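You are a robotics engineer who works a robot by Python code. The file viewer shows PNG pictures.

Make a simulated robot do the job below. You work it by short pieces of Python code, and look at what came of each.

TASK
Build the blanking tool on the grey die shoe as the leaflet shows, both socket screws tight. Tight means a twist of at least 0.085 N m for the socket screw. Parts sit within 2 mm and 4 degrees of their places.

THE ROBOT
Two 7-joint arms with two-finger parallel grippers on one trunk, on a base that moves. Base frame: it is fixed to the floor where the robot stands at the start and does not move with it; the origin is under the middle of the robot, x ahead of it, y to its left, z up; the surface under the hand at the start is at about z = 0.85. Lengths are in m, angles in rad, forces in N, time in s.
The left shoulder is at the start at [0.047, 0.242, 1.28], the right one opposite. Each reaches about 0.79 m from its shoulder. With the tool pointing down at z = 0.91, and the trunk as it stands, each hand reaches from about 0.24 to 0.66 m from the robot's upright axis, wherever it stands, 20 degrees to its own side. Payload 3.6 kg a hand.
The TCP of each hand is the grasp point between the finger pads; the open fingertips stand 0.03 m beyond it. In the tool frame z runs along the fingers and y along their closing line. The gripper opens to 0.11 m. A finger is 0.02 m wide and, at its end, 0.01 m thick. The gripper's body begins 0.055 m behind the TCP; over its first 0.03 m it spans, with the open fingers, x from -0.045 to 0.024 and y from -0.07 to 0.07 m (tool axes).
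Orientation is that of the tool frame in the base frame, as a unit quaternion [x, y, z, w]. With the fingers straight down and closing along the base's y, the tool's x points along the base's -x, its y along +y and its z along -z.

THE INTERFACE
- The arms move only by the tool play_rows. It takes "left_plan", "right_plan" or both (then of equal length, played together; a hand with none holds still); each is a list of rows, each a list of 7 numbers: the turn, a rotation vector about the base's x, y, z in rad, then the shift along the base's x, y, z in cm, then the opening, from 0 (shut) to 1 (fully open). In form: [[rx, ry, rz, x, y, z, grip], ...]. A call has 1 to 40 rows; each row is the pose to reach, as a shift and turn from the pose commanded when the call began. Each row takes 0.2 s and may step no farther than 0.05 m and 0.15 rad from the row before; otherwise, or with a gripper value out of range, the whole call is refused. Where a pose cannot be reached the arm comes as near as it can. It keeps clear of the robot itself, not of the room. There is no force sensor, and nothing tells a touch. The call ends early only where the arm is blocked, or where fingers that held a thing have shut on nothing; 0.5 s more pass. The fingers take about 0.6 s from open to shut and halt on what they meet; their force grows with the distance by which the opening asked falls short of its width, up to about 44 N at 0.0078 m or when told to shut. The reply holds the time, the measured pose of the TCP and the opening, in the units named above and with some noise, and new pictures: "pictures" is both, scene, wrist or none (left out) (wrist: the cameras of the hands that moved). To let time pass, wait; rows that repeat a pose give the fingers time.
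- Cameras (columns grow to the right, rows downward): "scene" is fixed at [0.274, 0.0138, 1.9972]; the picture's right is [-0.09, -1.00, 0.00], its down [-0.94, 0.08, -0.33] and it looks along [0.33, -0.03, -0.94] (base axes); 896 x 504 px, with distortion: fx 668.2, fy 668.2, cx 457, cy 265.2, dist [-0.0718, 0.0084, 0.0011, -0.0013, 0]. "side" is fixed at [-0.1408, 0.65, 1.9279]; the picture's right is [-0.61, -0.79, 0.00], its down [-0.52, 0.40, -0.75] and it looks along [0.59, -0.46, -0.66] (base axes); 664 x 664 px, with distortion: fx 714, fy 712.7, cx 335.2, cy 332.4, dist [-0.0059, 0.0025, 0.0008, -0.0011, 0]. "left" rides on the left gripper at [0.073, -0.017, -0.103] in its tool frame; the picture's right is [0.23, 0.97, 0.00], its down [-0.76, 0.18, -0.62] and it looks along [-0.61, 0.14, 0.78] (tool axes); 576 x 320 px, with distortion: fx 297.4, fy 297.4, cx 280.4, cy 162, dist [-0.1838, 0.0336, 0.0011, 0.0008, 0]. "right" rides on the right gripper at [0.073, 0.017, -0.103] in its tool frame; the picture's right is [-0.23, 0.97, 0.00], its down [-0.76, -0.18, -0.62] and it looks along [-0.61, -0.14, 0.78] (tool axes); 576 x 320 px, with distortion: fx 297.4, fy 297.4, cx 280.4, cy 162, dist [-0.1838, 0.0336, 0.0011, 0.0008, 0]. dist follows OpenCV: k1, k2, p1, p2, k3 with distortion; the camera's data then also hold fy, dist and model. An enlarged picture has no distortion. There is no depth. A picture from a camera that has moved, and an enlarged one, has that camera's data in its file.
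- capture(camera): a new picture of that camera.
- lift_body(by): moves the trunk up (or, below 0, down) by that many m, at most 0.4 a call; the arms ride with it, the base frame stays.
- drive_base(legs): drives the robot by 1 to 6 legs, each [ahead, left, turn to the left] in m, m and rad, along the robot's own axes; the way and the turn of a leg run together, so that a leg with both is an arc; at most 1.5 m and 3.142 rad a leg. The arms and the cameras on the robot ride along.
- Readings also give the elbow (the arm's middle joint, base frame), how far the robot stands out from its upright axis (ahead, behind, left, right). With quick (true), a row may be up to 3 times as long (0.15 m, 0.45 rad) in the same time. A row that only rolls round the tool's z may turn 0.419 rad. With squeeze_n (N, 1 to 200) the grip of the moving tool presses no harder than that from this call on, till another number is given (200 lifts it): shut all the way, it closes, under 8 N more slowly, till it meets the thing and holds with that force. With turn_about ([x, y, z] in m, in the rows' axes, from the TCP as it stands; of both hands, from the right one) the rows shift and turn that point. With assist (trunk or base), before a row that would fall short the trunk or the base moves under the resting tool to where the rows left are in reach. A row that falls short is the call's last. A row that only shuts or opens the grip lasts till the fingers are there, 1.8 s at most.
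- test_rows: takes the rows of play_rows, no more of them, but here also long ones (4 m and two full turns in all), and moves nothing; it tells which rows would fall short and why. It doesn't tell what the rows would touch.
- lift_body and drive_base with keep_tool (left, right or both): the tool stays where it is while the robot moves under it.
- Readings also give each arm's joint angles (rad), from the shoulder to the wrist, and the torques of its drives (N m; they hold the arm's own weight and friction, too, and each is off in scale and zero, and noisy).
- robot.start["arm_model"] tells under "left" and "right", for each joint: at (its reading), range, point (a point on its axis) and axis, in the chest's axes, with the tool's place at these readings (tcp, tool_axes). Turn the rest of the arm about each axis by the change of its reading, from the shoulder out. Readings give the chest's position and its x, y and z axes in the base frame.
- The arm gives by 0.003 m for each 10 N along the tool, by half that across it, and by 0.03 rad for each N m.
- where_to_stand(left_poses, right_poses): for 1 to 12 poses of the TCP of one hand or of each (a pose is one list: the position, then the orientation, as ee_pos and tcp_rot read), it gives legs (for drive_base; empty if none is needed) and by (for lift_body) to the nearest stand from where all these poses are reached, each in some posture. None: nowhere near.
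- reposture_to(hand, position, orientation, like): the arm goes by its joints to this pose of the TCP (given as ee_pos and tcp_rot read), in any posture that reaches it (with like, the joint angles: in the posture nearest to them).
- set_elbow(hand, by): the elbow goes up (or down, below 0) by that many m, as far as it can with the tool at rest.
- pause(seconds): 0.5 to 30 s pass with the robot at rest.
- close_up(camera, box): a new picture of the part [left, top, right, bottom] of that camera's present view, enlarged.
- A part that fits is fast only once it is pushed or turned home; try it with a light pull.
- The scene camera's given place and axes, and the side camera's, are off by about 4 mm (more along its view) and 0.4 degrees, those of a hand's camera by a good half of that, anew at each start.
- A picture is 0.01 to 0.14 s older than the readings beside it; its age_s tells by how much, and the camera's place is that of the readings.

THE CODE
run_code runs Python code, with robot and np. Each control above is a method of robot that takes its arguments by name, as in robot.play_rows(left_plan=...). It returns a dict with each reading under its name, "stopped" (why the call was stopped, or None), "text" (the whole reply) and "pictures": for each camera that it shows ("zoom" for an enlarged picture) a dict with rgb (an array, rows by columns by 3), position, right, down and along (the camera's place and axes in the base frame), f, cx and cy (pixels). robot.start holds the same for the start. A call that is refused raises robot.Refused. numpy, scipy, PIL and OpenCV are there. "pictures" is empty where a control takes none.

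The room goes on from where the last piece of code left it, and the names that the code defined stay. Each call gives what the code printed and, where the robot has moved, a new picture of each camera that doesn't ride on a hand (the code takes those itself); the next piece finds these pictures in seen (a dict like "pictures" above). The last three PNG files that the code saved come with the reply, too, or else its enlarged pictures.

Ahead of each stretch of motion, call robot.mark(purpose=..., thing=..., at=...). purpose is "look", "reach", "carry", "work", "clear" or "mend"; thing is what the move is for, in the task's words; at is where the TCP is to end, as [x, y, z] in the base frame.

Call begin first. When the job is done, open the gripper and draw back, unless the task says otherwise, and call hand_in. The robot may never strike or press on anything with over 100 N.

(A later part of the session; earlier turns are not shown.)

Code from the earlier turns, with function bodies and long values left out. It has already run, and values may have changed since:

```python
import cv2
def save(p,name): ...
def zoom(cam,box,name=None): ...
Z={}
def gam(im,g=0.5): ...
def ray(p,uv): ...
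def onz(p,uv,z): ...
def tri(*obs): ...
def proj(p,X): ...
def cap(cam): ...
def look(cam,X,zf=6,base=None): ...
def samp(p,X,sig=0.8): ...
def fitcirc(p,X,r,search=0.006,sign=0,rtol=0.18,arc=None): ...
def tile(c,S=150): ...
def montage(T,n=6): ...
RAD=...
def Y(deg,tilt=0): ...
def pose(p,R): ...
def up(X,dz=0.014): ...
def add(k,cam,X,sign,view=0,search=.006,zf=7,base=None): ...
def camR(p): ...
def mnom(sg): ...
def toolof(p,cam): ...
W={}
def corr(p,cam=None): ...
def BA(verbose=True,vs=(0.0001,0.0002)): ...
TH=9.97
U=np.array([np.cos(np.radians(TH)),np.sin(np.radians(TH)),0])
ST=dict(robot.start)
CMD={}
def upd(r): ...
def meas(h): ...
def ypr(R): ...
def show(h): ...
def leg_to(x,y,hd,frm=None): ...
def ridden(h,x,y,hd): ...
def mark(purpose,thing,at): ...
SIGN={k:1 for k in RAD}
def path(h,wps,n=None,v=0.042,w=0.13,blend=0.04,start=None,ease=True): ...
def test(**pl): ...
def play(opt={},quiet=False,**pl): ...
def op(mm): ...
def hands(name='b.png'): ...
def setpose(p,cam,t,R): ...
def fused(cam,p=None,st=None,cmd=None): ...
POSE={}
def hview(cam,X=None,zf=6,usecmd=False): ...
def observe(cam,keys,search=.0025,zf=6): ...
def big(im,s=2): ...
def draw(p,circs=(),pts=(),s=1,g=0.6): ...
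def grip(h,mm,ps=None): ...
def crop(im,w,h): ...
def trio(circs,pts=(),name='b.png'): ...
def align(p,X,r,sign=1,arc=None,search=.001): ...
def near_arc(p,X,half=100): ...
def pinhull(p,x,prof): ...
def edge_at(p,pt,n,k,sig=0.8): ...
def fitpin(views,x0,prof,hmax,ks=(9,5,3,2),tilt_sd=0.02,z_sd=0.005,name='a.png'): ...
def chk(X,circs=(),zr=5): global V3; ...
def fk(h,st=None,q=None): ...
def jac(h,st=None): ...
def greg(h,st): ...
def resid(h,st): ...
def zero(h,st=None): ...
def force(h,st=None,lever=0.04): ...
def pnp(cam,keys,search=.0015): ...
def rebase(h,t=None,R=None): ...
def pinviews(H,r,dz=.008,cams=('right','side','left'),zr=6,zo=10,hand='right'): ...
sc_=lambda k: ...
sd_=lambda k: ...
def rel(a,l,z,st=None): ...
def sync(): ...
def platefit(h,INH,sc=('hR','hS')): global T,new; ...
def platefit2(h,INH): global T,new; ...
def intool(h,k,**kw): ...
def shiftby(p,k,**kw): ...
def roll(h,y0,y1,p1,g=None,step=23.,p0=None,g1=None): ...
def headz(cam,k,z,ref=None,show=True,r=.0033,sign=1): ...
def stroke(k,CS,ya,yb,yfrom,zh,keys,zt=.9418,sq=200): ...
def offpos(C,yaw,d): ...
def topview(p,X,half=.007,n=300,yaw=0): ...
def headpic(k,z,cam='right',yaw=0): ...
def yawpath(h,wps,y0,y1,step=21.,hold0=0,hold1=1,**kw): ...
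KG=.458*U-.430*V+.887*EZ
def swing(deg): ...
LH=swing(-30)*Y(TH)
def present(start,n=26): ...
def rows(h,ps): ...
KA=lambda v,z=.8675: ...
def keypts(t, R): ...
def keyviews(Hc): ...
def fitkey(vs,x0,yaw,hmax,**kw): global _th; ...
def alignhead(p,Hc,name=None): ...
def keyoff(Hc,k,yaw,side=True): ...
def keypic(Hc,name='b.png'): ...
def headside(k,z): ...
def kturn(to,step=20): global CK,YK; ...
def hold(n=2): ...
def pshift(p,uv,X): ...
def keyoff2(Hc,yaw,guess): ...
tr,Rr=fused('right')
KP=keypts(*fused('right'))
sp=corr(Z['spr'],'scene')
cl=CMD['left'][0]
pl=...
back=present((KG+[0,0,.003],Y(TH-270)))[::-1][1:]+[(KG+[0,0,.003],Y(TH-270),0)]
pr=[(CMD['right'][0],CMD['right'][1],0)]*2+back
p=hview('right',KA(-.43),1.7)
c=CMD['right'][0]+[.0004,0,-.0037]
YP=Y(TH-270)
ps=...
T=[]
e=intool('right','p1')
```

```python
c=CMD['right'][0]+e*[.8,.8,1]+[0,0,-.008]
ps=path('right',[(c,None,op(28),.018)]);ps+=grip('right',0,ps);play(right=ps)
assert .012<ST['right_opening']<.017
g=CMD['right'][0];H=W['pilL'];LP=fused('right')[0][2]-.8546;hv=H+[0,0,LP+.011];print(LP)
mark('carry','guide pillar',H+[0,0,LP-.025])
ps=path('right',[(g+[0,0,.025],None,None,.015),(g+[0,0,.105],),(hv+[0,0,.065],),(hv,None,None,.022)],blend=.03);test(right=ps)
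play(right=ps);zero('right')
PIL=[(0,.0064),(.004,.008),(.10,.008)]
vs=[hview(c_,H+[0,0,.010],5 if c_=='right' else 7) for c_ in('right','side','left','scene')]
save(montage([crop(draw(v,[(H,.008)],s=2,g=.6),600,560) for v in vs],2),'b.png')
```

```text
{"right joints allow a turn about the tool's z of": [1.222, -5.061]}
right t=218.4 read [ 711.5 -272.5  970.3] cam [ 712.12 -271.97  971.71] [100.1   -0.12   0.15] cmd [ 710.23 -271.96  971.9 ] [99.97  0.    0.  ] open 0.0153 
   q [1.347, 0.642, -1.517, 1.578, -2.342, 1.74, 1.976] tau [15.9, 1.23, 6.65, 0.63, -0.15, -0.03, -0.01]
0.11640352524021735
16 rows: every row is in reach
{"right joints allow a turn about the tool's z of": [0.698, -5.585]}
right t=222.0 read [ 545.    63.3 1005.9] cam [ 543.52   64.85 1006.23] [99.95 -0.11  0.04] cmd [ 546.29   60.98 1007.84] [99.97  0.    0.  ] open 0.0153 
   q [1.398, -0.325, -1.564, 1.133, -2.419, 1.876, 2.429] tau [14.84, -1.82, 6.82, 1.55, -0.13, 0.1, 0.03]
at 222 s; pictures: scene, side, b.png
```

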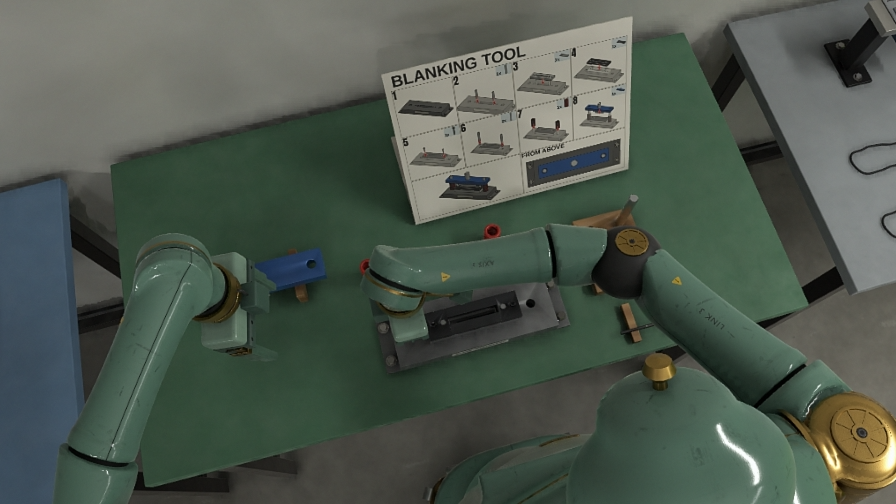

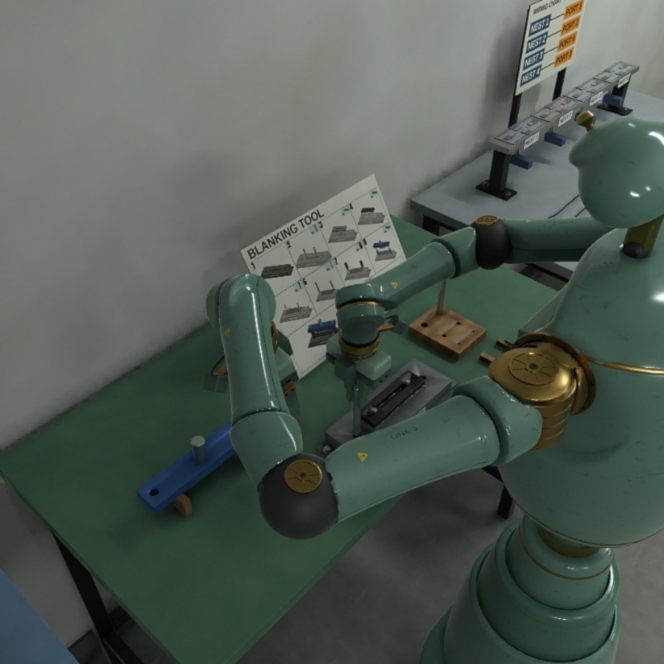

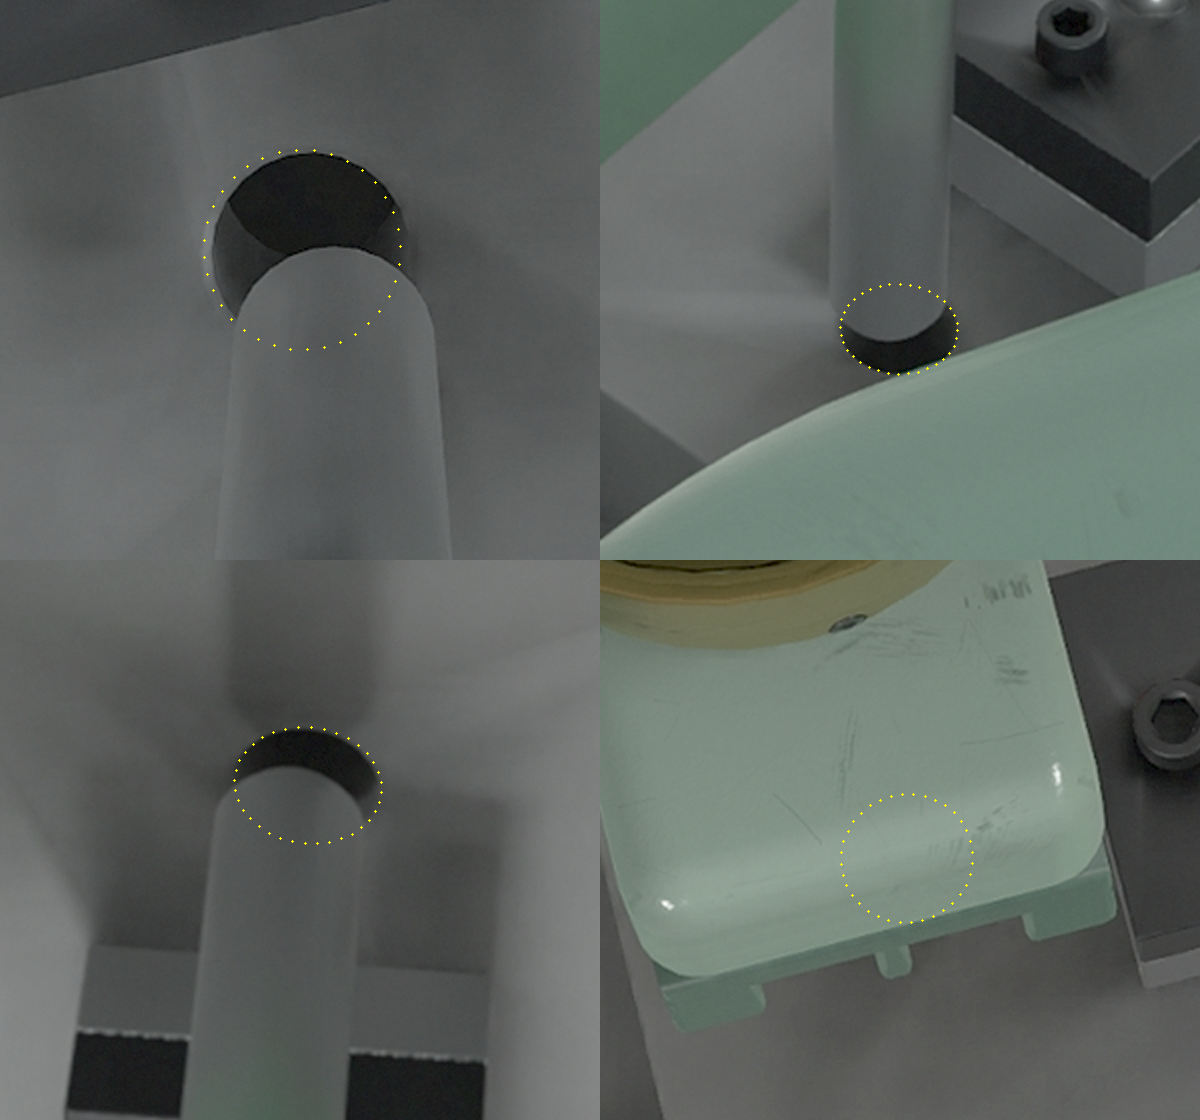

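```python
import inspect
v3=[align(vs[0],H,.008,arc=near_arc(vs[0],H,80),search=.002), vs[1], align(vs[2],H,.008,arc=near_arc(vs[2],H,70))]
x=fitpin(v3,H+[-.002,.003,.009],PIL,[.03]*3)
print((x[:3]-H)*1000)
```

```text
align right [ 0.68 -0.34  0.  ] dia 16.14 res 0.023
align left [0.27 0.41 0.  ] dia 16.07 res 0.032
pin tip [544.59  64.23 889.04] lean deg [0.18 1.12] res px 0.26
[-1.6946  3.2518  8.6068]
at 222 s; pictures: a.png
```

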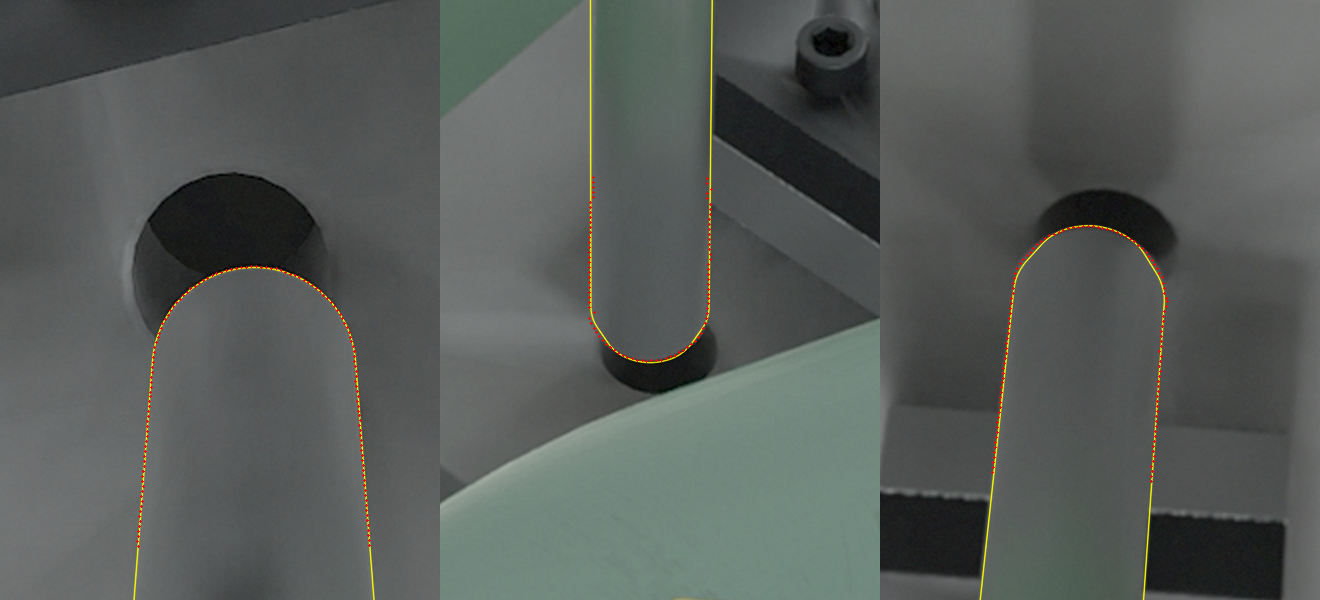

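```python
PIL=[(0,.0064),(.003,.008),(.10,.008)]
w3=[hview('right',H+[0,0,.03],2.5),hview('side',H+[0,0,.045],6),hview('left',H+[0,0,.045],3)]
for p,q,o in zip(w3,v3,vs): p['position']=p['position']+(q['position']-o['position'])
x=fitpin(v3+w3,x,PIL,[.03]*3+[.08]*3,ks=(4,3,2),name=None)
ims=[]
for p in w3:
    im=gam(p['rgb'],.6).copy();im=big(im);uv,Hh,_=pinhull(p,x,PIL)
    cv2.polylines(im,[np.round(((uv[Hh.vertices]+.5)*2-.5)*8).astype(np.int32)],True,(255,255,0),1,cv2.LINE_AA,3);ims.append(crop(im,440,640))
save(np.hstack(ims),'a.png')
print(POSE['right'][0]*1000, POSE['right'][1] if not hasattr(POSE['right'][1],'as_matrix') else POSE['right'][1].as_matrix())
```

```text
pin tip [544.61  64.57 889.31] lean deg [ 0.12 -0.08] res px 0.25
[ 544.2596   64.0748 1006.067 ] [[ 0.173  -0.9849 -0.0013]
 [-0.9849 -0.173   0.0016]
 [-0.0018  0.001  -1.    ]]
at 222 s; pictures: a.png
```

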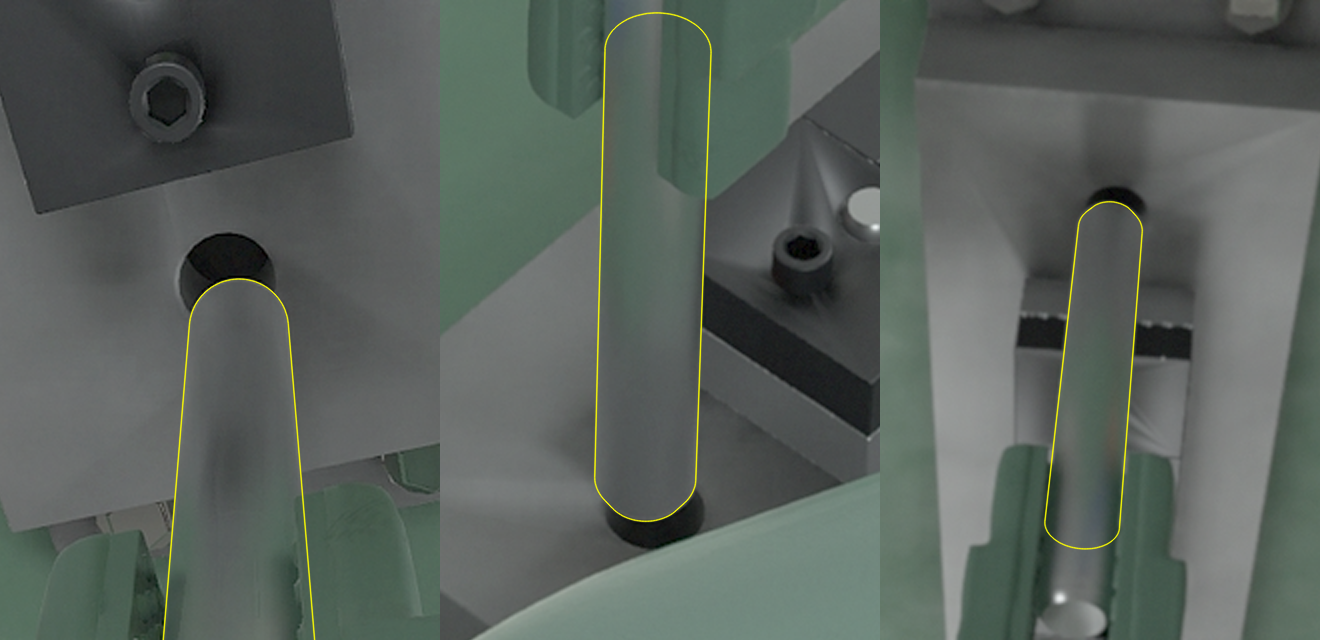

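```python
d=H+[0,0,.002]-x[:3]
p1=CMD['right'][0]+d
mark('carry','guide pillar',[H[0],H[1],H[2]+LP-.025])
play(right=path('right',[(p1,None,None,.006)]))
def pilcheck(H,gap,cams=('right','side','left'),guess=(0,0)):
    vs=[hview(c,H+[0,0,.004],6 if c in('right','left') else 10) for c in cams]
    v3=[]
    for p in vs:
        q=dict(p);q['position']=p['position']+OFFS.get(p['cam'],0);v3.append(q)
    x=fitpin(v3,H+[guess[0],guess[1],gap],PIL,[.04]*len(cams),tilt_sd=.002)
    print('off',((x[:3]-H)*1000).round(2));return x,vs
OFFS={q['cam']:q['position']-o['position'] for q,o in zip(v3,vs)}
x,vs=pilcheck(H,.002);force('right')
```

```text
{"right joints allow a turn about the tool's z of": [0.698, -5.585]}
right t=222.7 read [546.5  59.3 999.8] cam [546.12  59.32 999.05] [100.    -0.21   0.04] cmd [ 547.97   57.39 1000.96] [99.97  0.    0.  ] open 0.0153 
   q [1.386, -0.305, -1.571, 1.15, -2.423, 1.868, 2.433] tau [14.79, -1.94, 6.78, 1.02, -0.11, 0.06, 0.0]
pin tip [546.51  59.68 883.37] lean deg [ 0.17 -0.78] res px 0.54
off [ 0.22 -1.3   2.94]
  force on right [-0.8 -0.8  0.7] moment [ 0.12 -0.2  -0.02]
at 223 s; pictures: scene, side, a.png
```

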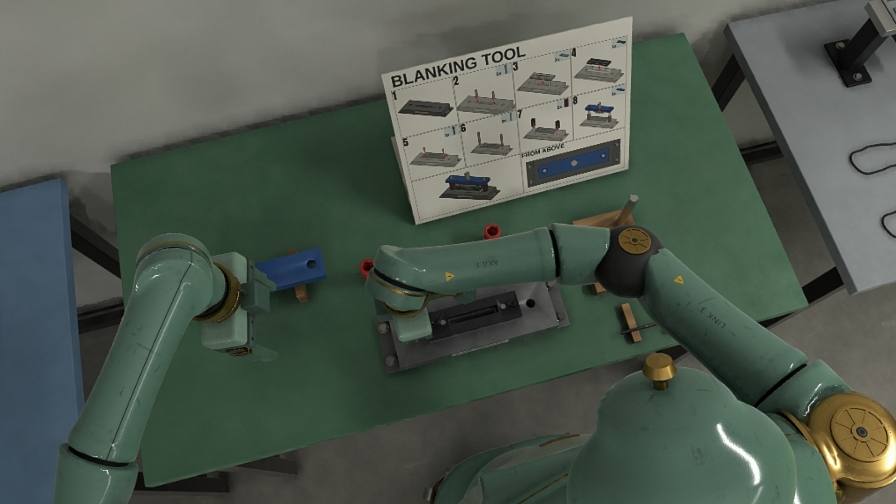

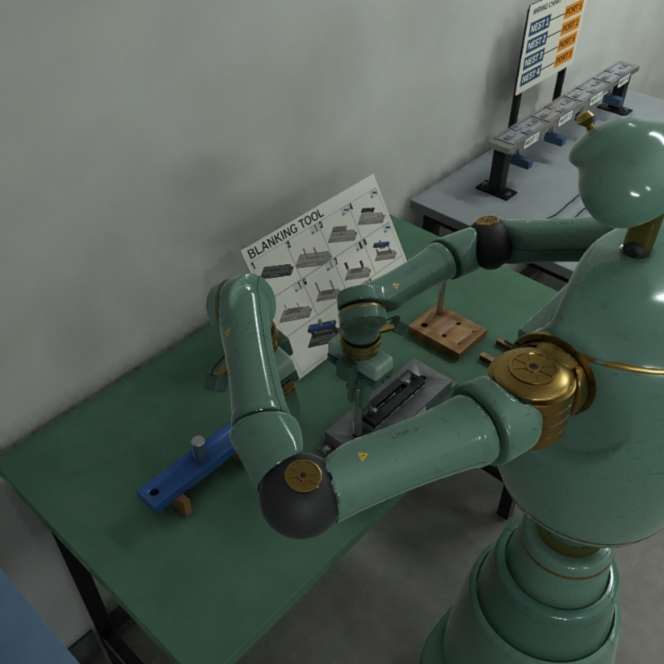

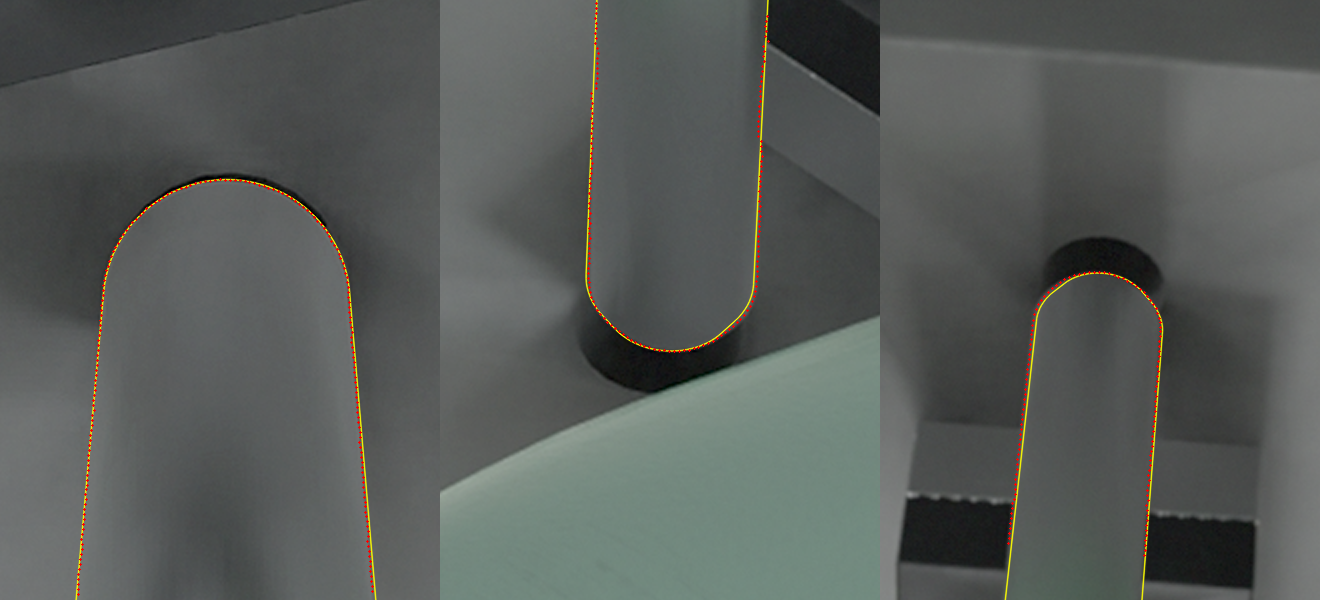

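```python
zero('right')
p0=CMD['right'][0].copy()
p1=p0+[-.0002,.0011,-.002];p2=p1+[0,0,-.010]
play(right=path('right',[(p1,None,None,.003),(p2,None,None,.005)],blend=0))
force('right')
ims=[]
for c in ('right','side','left'):
    p=hview(c,H+[0,0,.004],6 if c!='side' else 10);ims.append(crop(big(gam(p['rgb'],.6)),440,600))
save(np.hstack(ims),'a.png');print(POSE['right'][0]*1000)
```

```text
{"right joints allow a turn about the tool's z of": [0.698, -5.585]}
right t=223.8 read [547.   60.5 988.8] cam [547.02  60.04 988.94] [100.02  -0.52   0.42] cmd [547.77  58.49 988.96] [99.97  0.    0.  ] open 0.0153 
   q [1.36, -0.309, -1.576, 1.127, -2.428, 1.84, 2.429] tau [15.57, -0.98, 5.83, 0.88, -0.75, 0.17, 0.04]
  force on right [-1.1  2.1 -0. ] moment [0.05 0.42 0.03]
[547.0121  60.2712 988.8697]
at 224 s; pictures: scene, side, a.png
```

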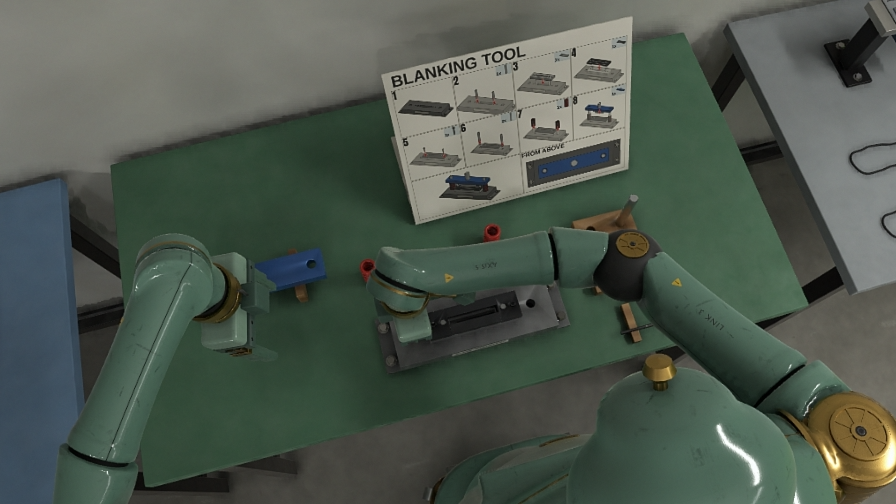

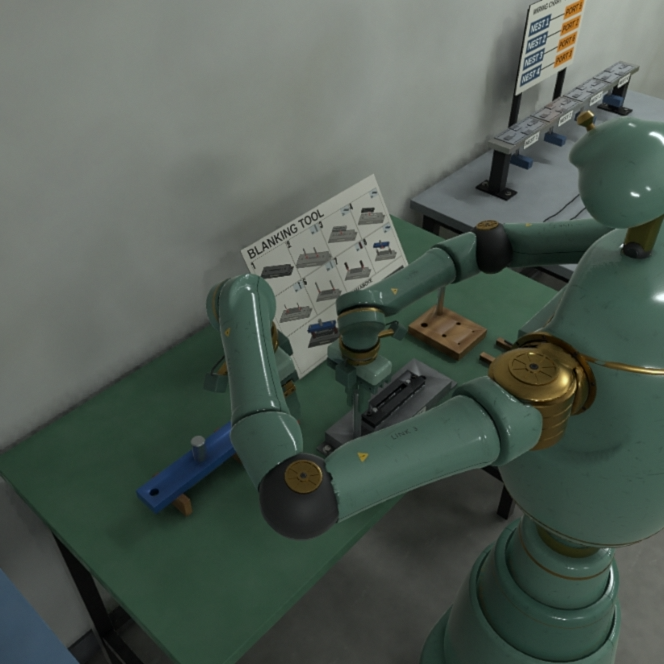

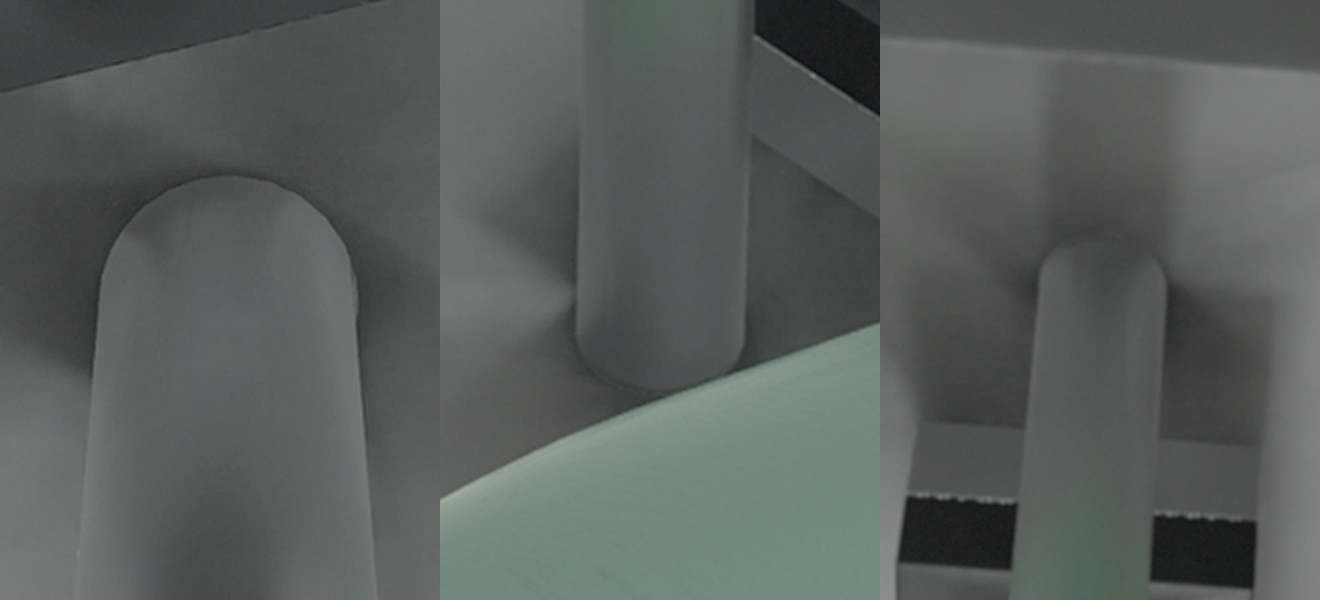

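```python
mark('work','guide pillar',[H[0],H[1],H[2]+LP-.025])
p0=CMD['right'][0].copy()
p1=p0+[-.0007,.0004,-.015];p2=p1+[0,0,-.006]
play(right=path('right',[(p1,None,None,.006),(p2,None,None,.003)],blend=0))
force('right');p=hview('right');print(POSE['right'][0]*1000, 'depth', (H[2]+LP-POSE['right'][0][2])*1000)
```

```text
{"right joints allow a turn about the tool's z of": [0.698, -5.585]}
right t=225.1 read [546.3  59.4 970.7] cam [546.62  60.88 972.23] [99.93 -0.42  0.4 ] cmd [547.07  58.89 967.96] [99.97  0.    0.  ] open 0.0153 
   q [1.328, -0.318, -1.592, 1.096, -2.436, 1.81, 2.428] tau [11.61, -0.3, 3.38, -0.5, -0.86, -0.07, 0.02]
  force on right [-2.2  0.2 11.1] moment [0.18 0.23 0.02]
[546.4623  60.1403 971.463 ] depth 25.376483126756444
at 225 s; pictures: scene, side
```

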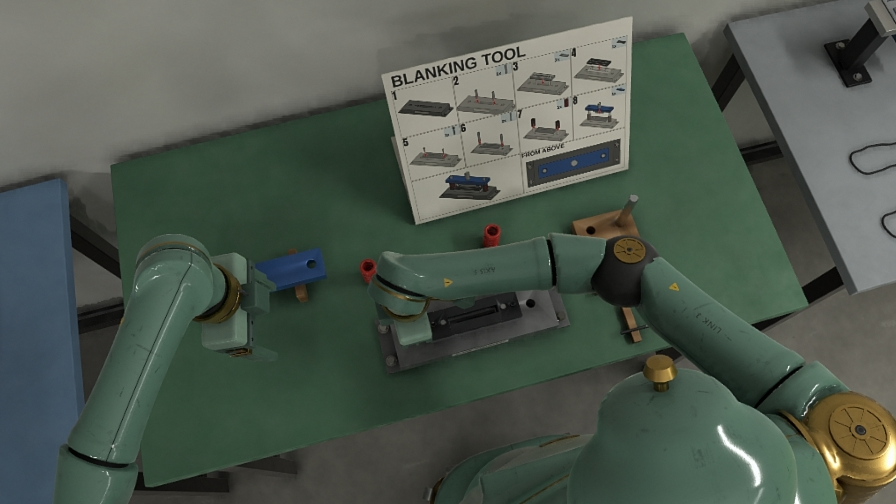

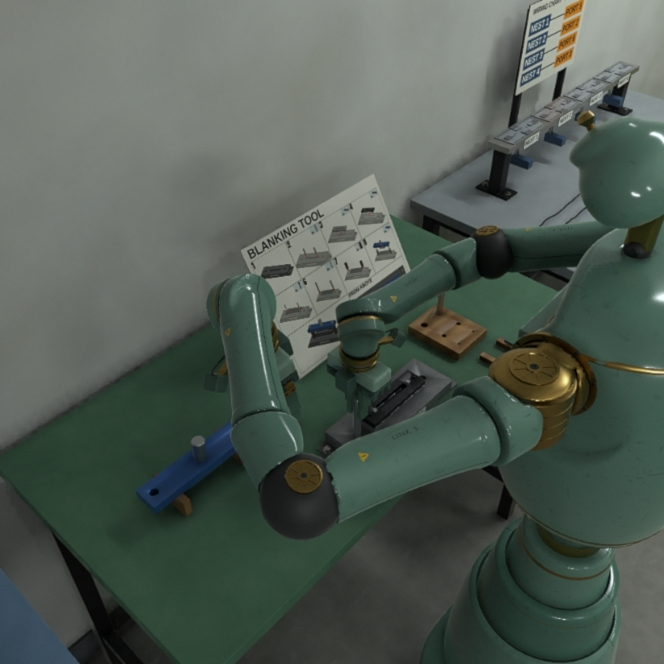

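```python
def topshot(X,cams=('left','side')):
    return [hview(c,X,6 if c!='side' else 10) for c in cams]
TL=H+[0,0,.1]
a0=topshot(TL)
p0=CMD['right'][0].copy()
play(right=path('right',[(p0+[0,0,-.004],None,None,.002)],blend=0))
force('right');p=hview('right');print(POSE['right'][0]*1000, 'depth', (H[2]+LP-POSE['right'][0][2])*1000)
a1=topshot(TL)
save(np.hstack([crop(big(gam(p['rgb'],.6)),330,500) for p in (a0[0],a1[0],a0[1],a1[1])]),'a.png')
```

```text
{"right joints allow a turn about the tool's z of": [0.698, -5.585]}
right t=225.8 read [546.   59.4 970.6] cam [546.45  61.27 971.92] [100.08  -0.39   0.28] cmd [547.07  58.89 963.96] [99.97  0.    0.  ] open 0.0153 
   q [1.328, -0.318, -1.593, 1.094, -2.436, 1.808, 2.428] tau [8.17, 1.15, 1.2, -0.61, -0.78, -0.13, 0.07]
  force on right [-1.4  0.6 20.3] moment [-0.08  0.32  0.07]
[546.2265  60.3332 971.2583] depth 25.581212193251822
at 226 s; pictures: scene, side, a.png
```

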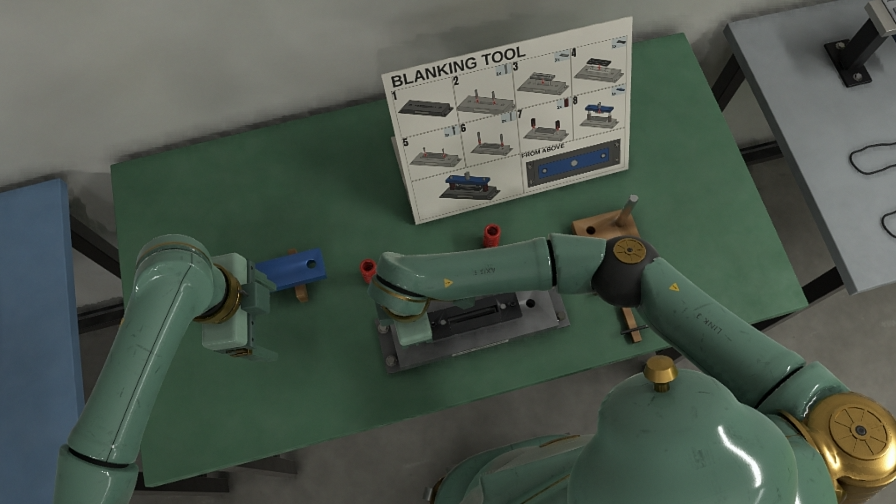

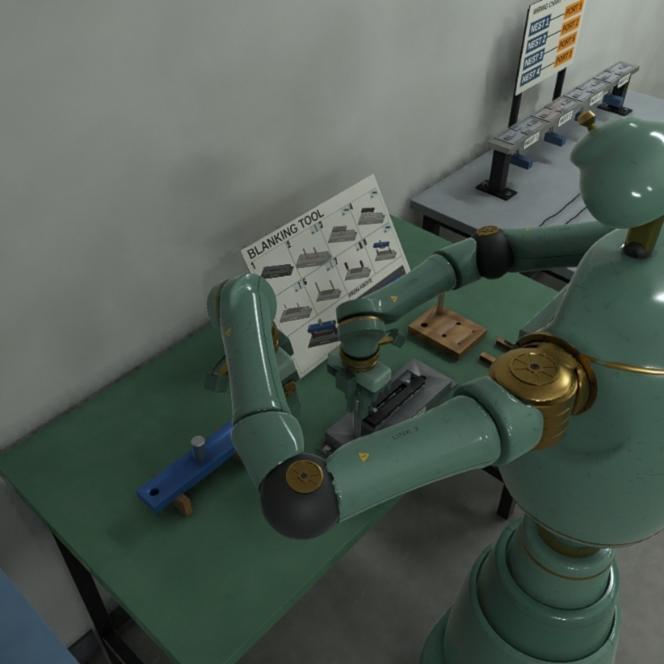

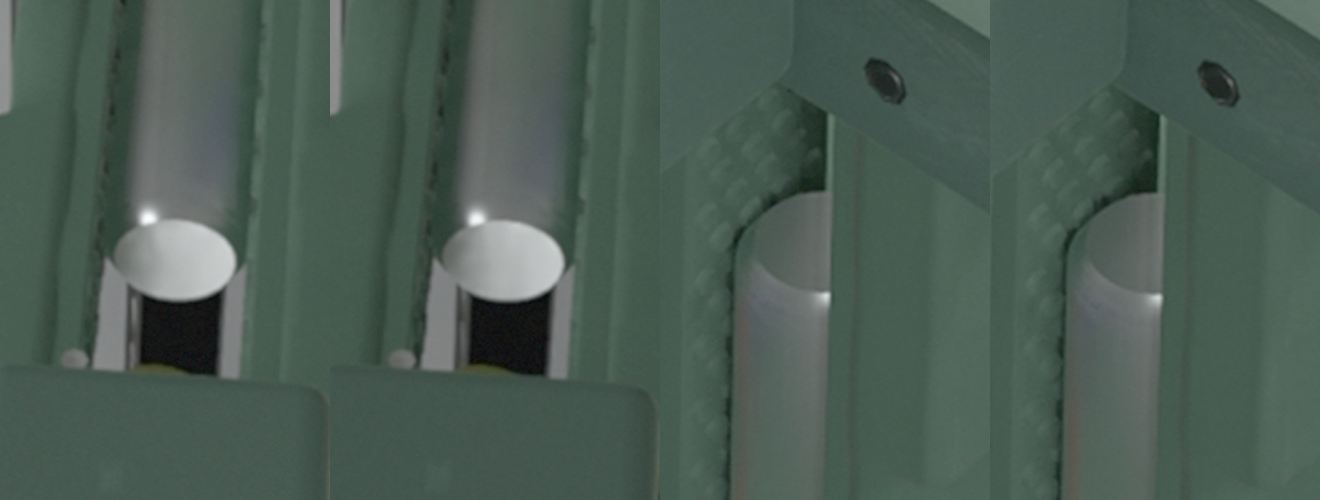

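```python
p0=CMD['right'][0].copy();PRESS=p0.copy()
play(right=path('right',[(p0+[0,0,.0095],None,None,.005)],blend=0))
force('right');p=hview('right');print(POSE['right'][0]*1000, 'depth', (H[2]+LP-POSE['right'][0][2])*1000)
a2=topshot(TL)
save(np.hstack([crop(big(gam(p['rgb'],.6)),330,500) for p in (a1[0],a2[0],a1[1],a2[1])]),'a.png')
```

```text
{"right joints allow a turn about the tool's z of": [0.698, -5.585]}
right t=226.6 read [546.6  59.5 970.8] cam [547.5   60.75 972.52] [100.09  -0.37   0.53] cmd [547.07  58.89 973.46] [99.97  0.    0.  ] open 0.0153 
   q [1.33, -0.316, -1.592, 1.1, -2.433, 1.812, 2.428] tau [16.43, -0.35, 6.67, 0.7, -0.97, -0.04, 0.08]
  force on right [-3.   2.1 -2.2] moment [-0.13  0.21  0.08]
[547.0488  60.1256 971.6585] depth 25.180947169029633
at 227 s; pictures: scene, side, a.png
```

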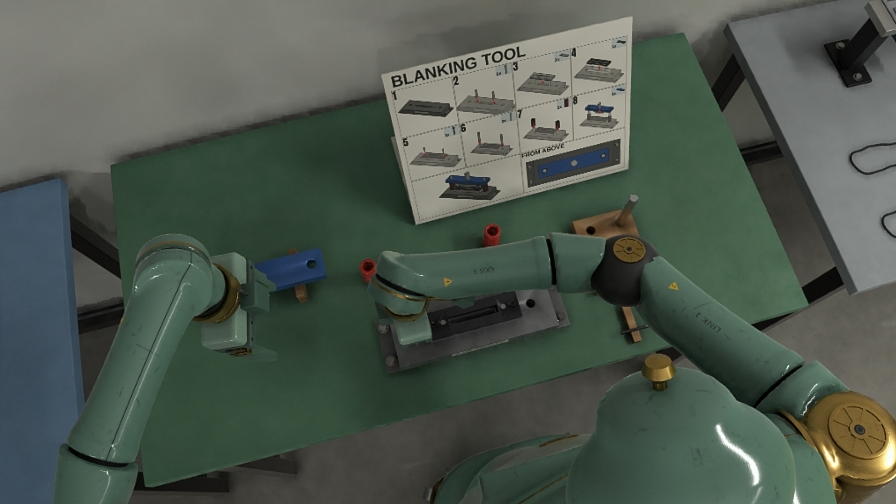

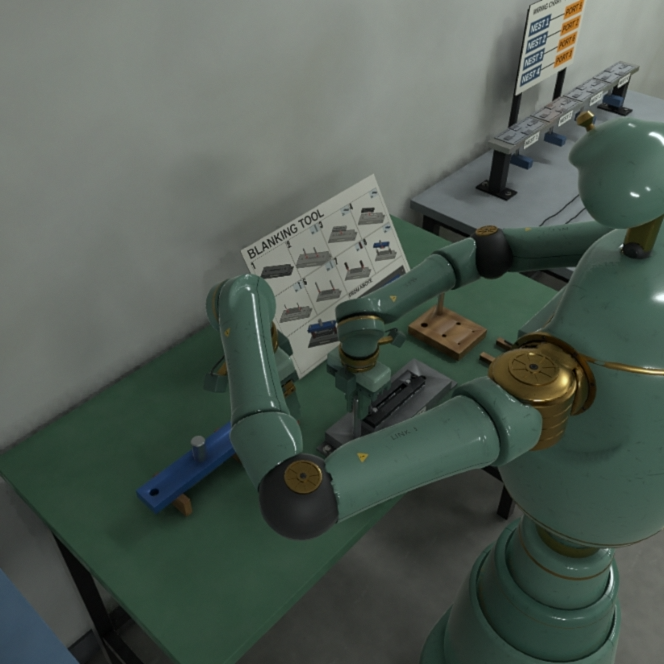

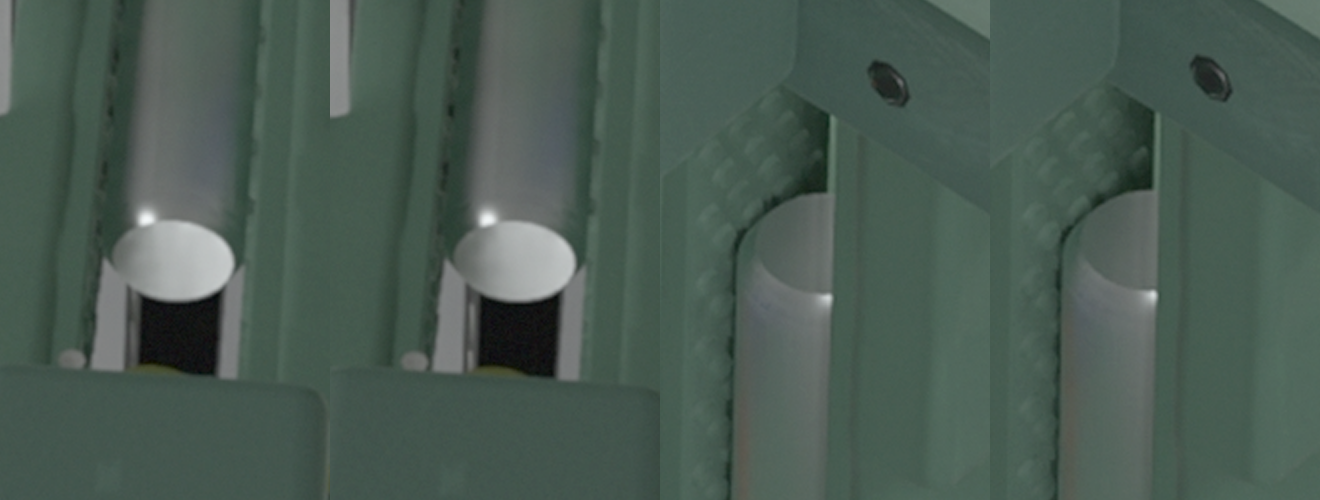

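```python
p0=CMD['right'][0].copy()
P2=W['p2'].copy()
up=p0+[0,0,.06];hov=P2+[0,0,.045]
mark('clear','guide pillar',up)
play(right=grip('right',40),quiet=True)
mark('reach','second guide pillar',P2+[0,0,-.0085])
ps=path('right',[(up+[0,0,.012],None,None,.03),(hov+[0,0,.02],YP,None),(hov,None,None,.02)],blend=.02)
test(right=ps)
play(right=ps)
T=[];new=[]
d=intool('right','p2',search=.004);print(d*1000)
p=hview('right');save(np.hstack([big(gam(p['rgb'],.6))]),'a.png');save(T[0],'b.png')
```

```text
{"right joints allow a turn about the tool's z of": [0.698, -5.585]}
15 rows: every row is in reach
{"right joints allow a turn about the tool's z of": [1.396, -5.061]}
right t=230.6 read [ 718.5 -323.2 1022.8] cam [ 718.07 -322.25 1024.68] [100.05  -0.     0.07] cmd [ 720.35 -326.58 1024.39] [99.97  0.    0.  ] open 0.0405 
   q [1.468, 0.792, -1.531, 1.66, -2.267, 1.806, 1.873] tau [15.11, 2.53, 7.16, 0.46, -0.26, 0.06, 0.09]
0 right p2 [ 720.17 -325.94  979.39] d [-0.18  0.63  0.  ] dia 13.05 res 0.058
   p2 in tool frame [ 3.47 -1.36 44.35]
[  1.8864  -3.2208 -44.3472]
at 231 s; pictures: scene, side, a.png, b.png
```

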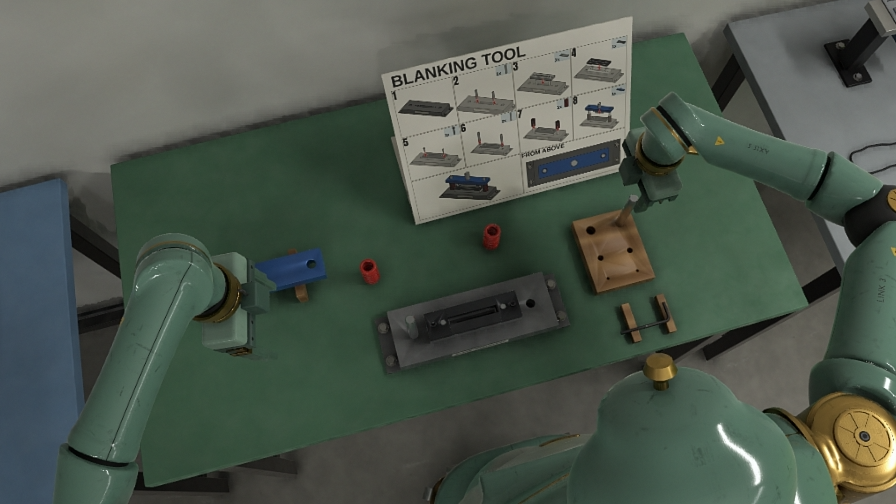

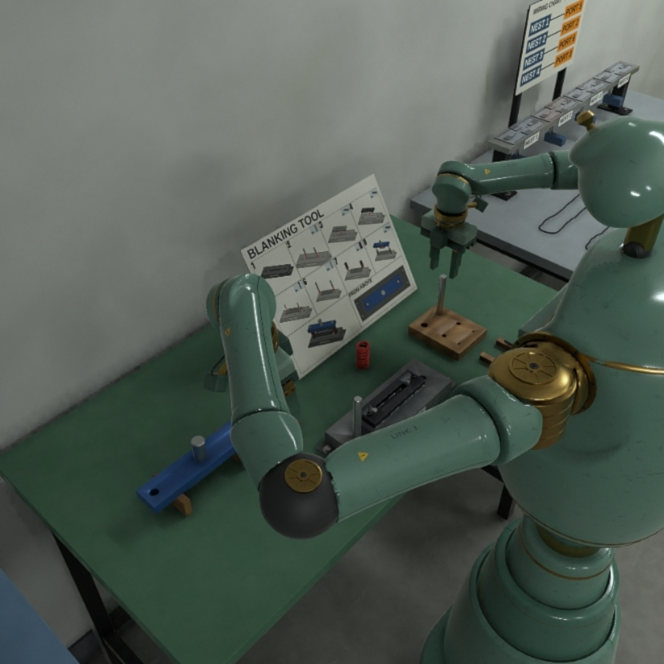

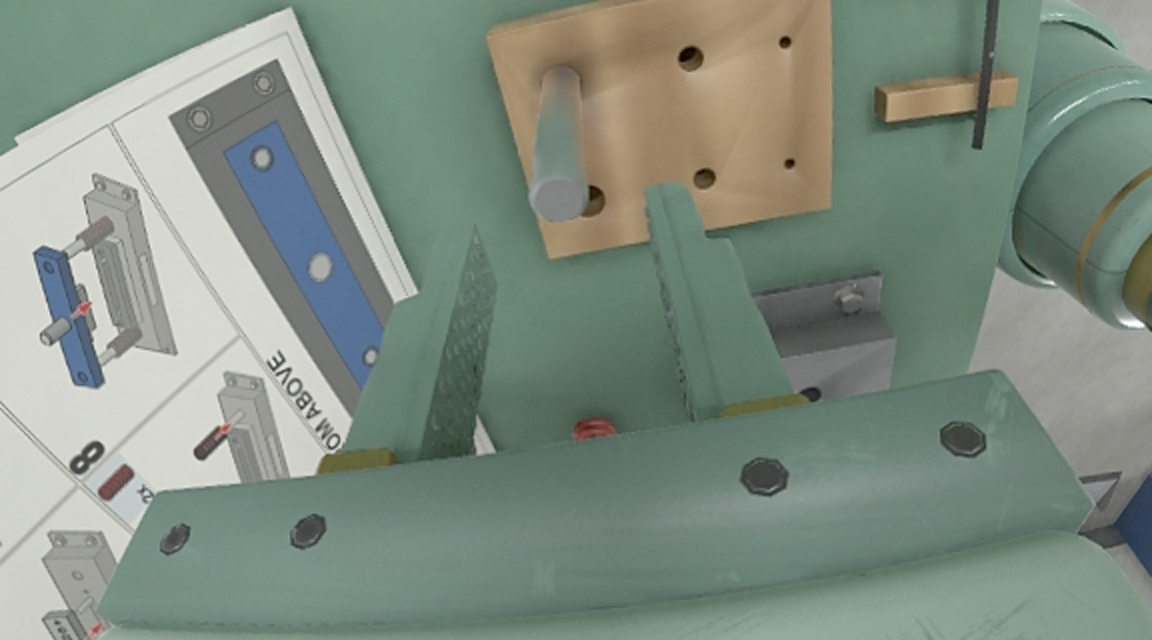

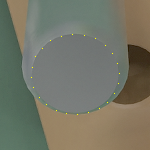

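```python
W['ptL']=W['pilL']+[0,0,.1];RAD['ptL']=.0065;SIGN['ptL']=0
W['ptR']=W['pilR']+[0,0,.1];RAD['ptR']=.0065;SIGN['ptR']=0
T=[];new=[]
cs=[observe(c,['ptL'])[0] for c in ('scene','side','left')]
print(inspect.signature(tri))
g=CMD['right'][0]+d+[0,0,-.0085]
play(right=path('right',[(g+[0,0,.035],None,None,.02),(g,None,op(30),.02)],blend=.008))
d2=intool('right','p2',search=.003);print(d2*1000)
save(np.hstack([big(t) for t in T]),'a.png')
```

```text
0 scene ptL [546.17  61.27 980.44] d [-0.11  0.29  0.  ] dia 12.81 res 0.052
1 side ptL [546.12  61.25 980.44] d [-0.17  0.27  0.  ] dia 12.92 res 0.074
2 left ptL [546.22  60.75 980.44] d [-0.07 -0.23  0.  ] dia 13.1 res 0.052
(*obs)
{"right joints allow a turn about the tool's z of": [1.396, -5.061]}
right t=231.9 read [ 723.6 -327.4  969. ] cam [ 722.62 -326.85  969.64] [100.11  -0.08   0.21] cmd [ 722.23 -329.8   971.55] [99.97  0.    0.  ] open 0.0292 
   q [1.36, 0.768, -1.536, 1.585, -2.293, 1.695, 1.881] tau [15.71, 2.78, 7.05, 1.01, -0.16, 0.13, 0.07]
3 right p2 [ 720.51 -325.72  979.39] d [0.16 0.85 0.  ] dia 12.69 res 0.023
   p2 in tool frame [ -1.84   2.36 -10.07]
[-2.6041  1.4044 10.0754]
at 232 s; pictures: scene, side, a.png
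```

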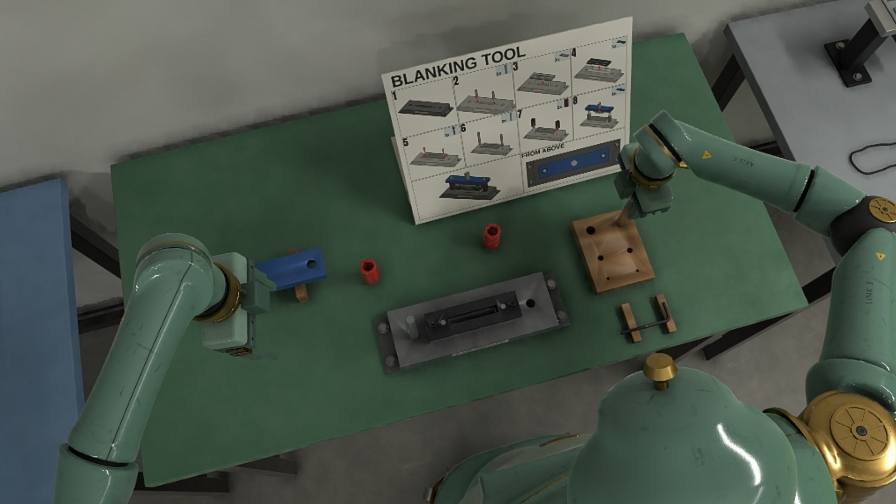

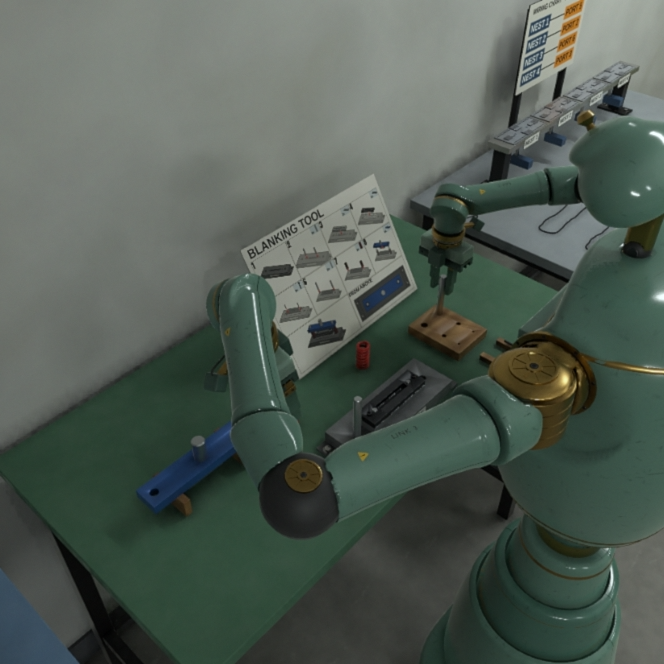

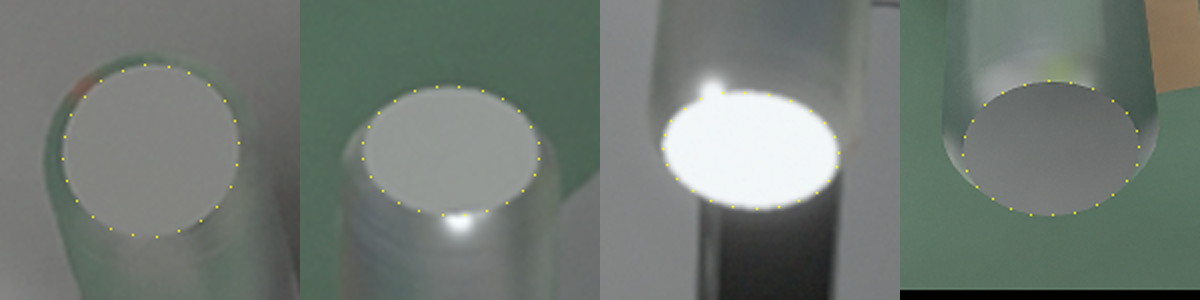

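```python
g=CMD['right'][0]+[-.0022,.0012,.0005]
zero('right')
play(right=[(g,YP,op(24)),(g,YP,0.0)])
force('right')
T=[];new=[]
d2=intool('right','p2',search=.003);print(d2*1000)
LP2=.125-d2[2];print(LP2)
```

```text
{"right joints allow a turn about the tool's z of": [1.396, -5.061]}
right t=232.6 read [ 720.4 -328.2  970.4] cam [ 720.36 -327.62  970.26] [100.09   0.1    0.06] cmd [ 720.03 -328.6   972.05] [99.97  0.    0.  ] open 0.0153 
   q [1.36, 0.773, -1.536, 1.599, -2.299, 1.696, 1.892] tau [15.54, 2.51, 7.17, 1.05, -0.04, 0.22, 0.04]
  force on right [ 0.2 -0.2 -0.4] moment [ 0.02 -0.09 -0.03]
0 right p2 [ 720.21 -326.32  979.39] d [-0.14  0.26  0.  ] dia 12.71 res 0.024
   p2 in tool frame [-1.57 -0.1  -9.07]
[-0.1701  1.5943  9.0665]
0.11593350657372592
at 233 s; pictures: scene, side, 1434_zoom.png
```

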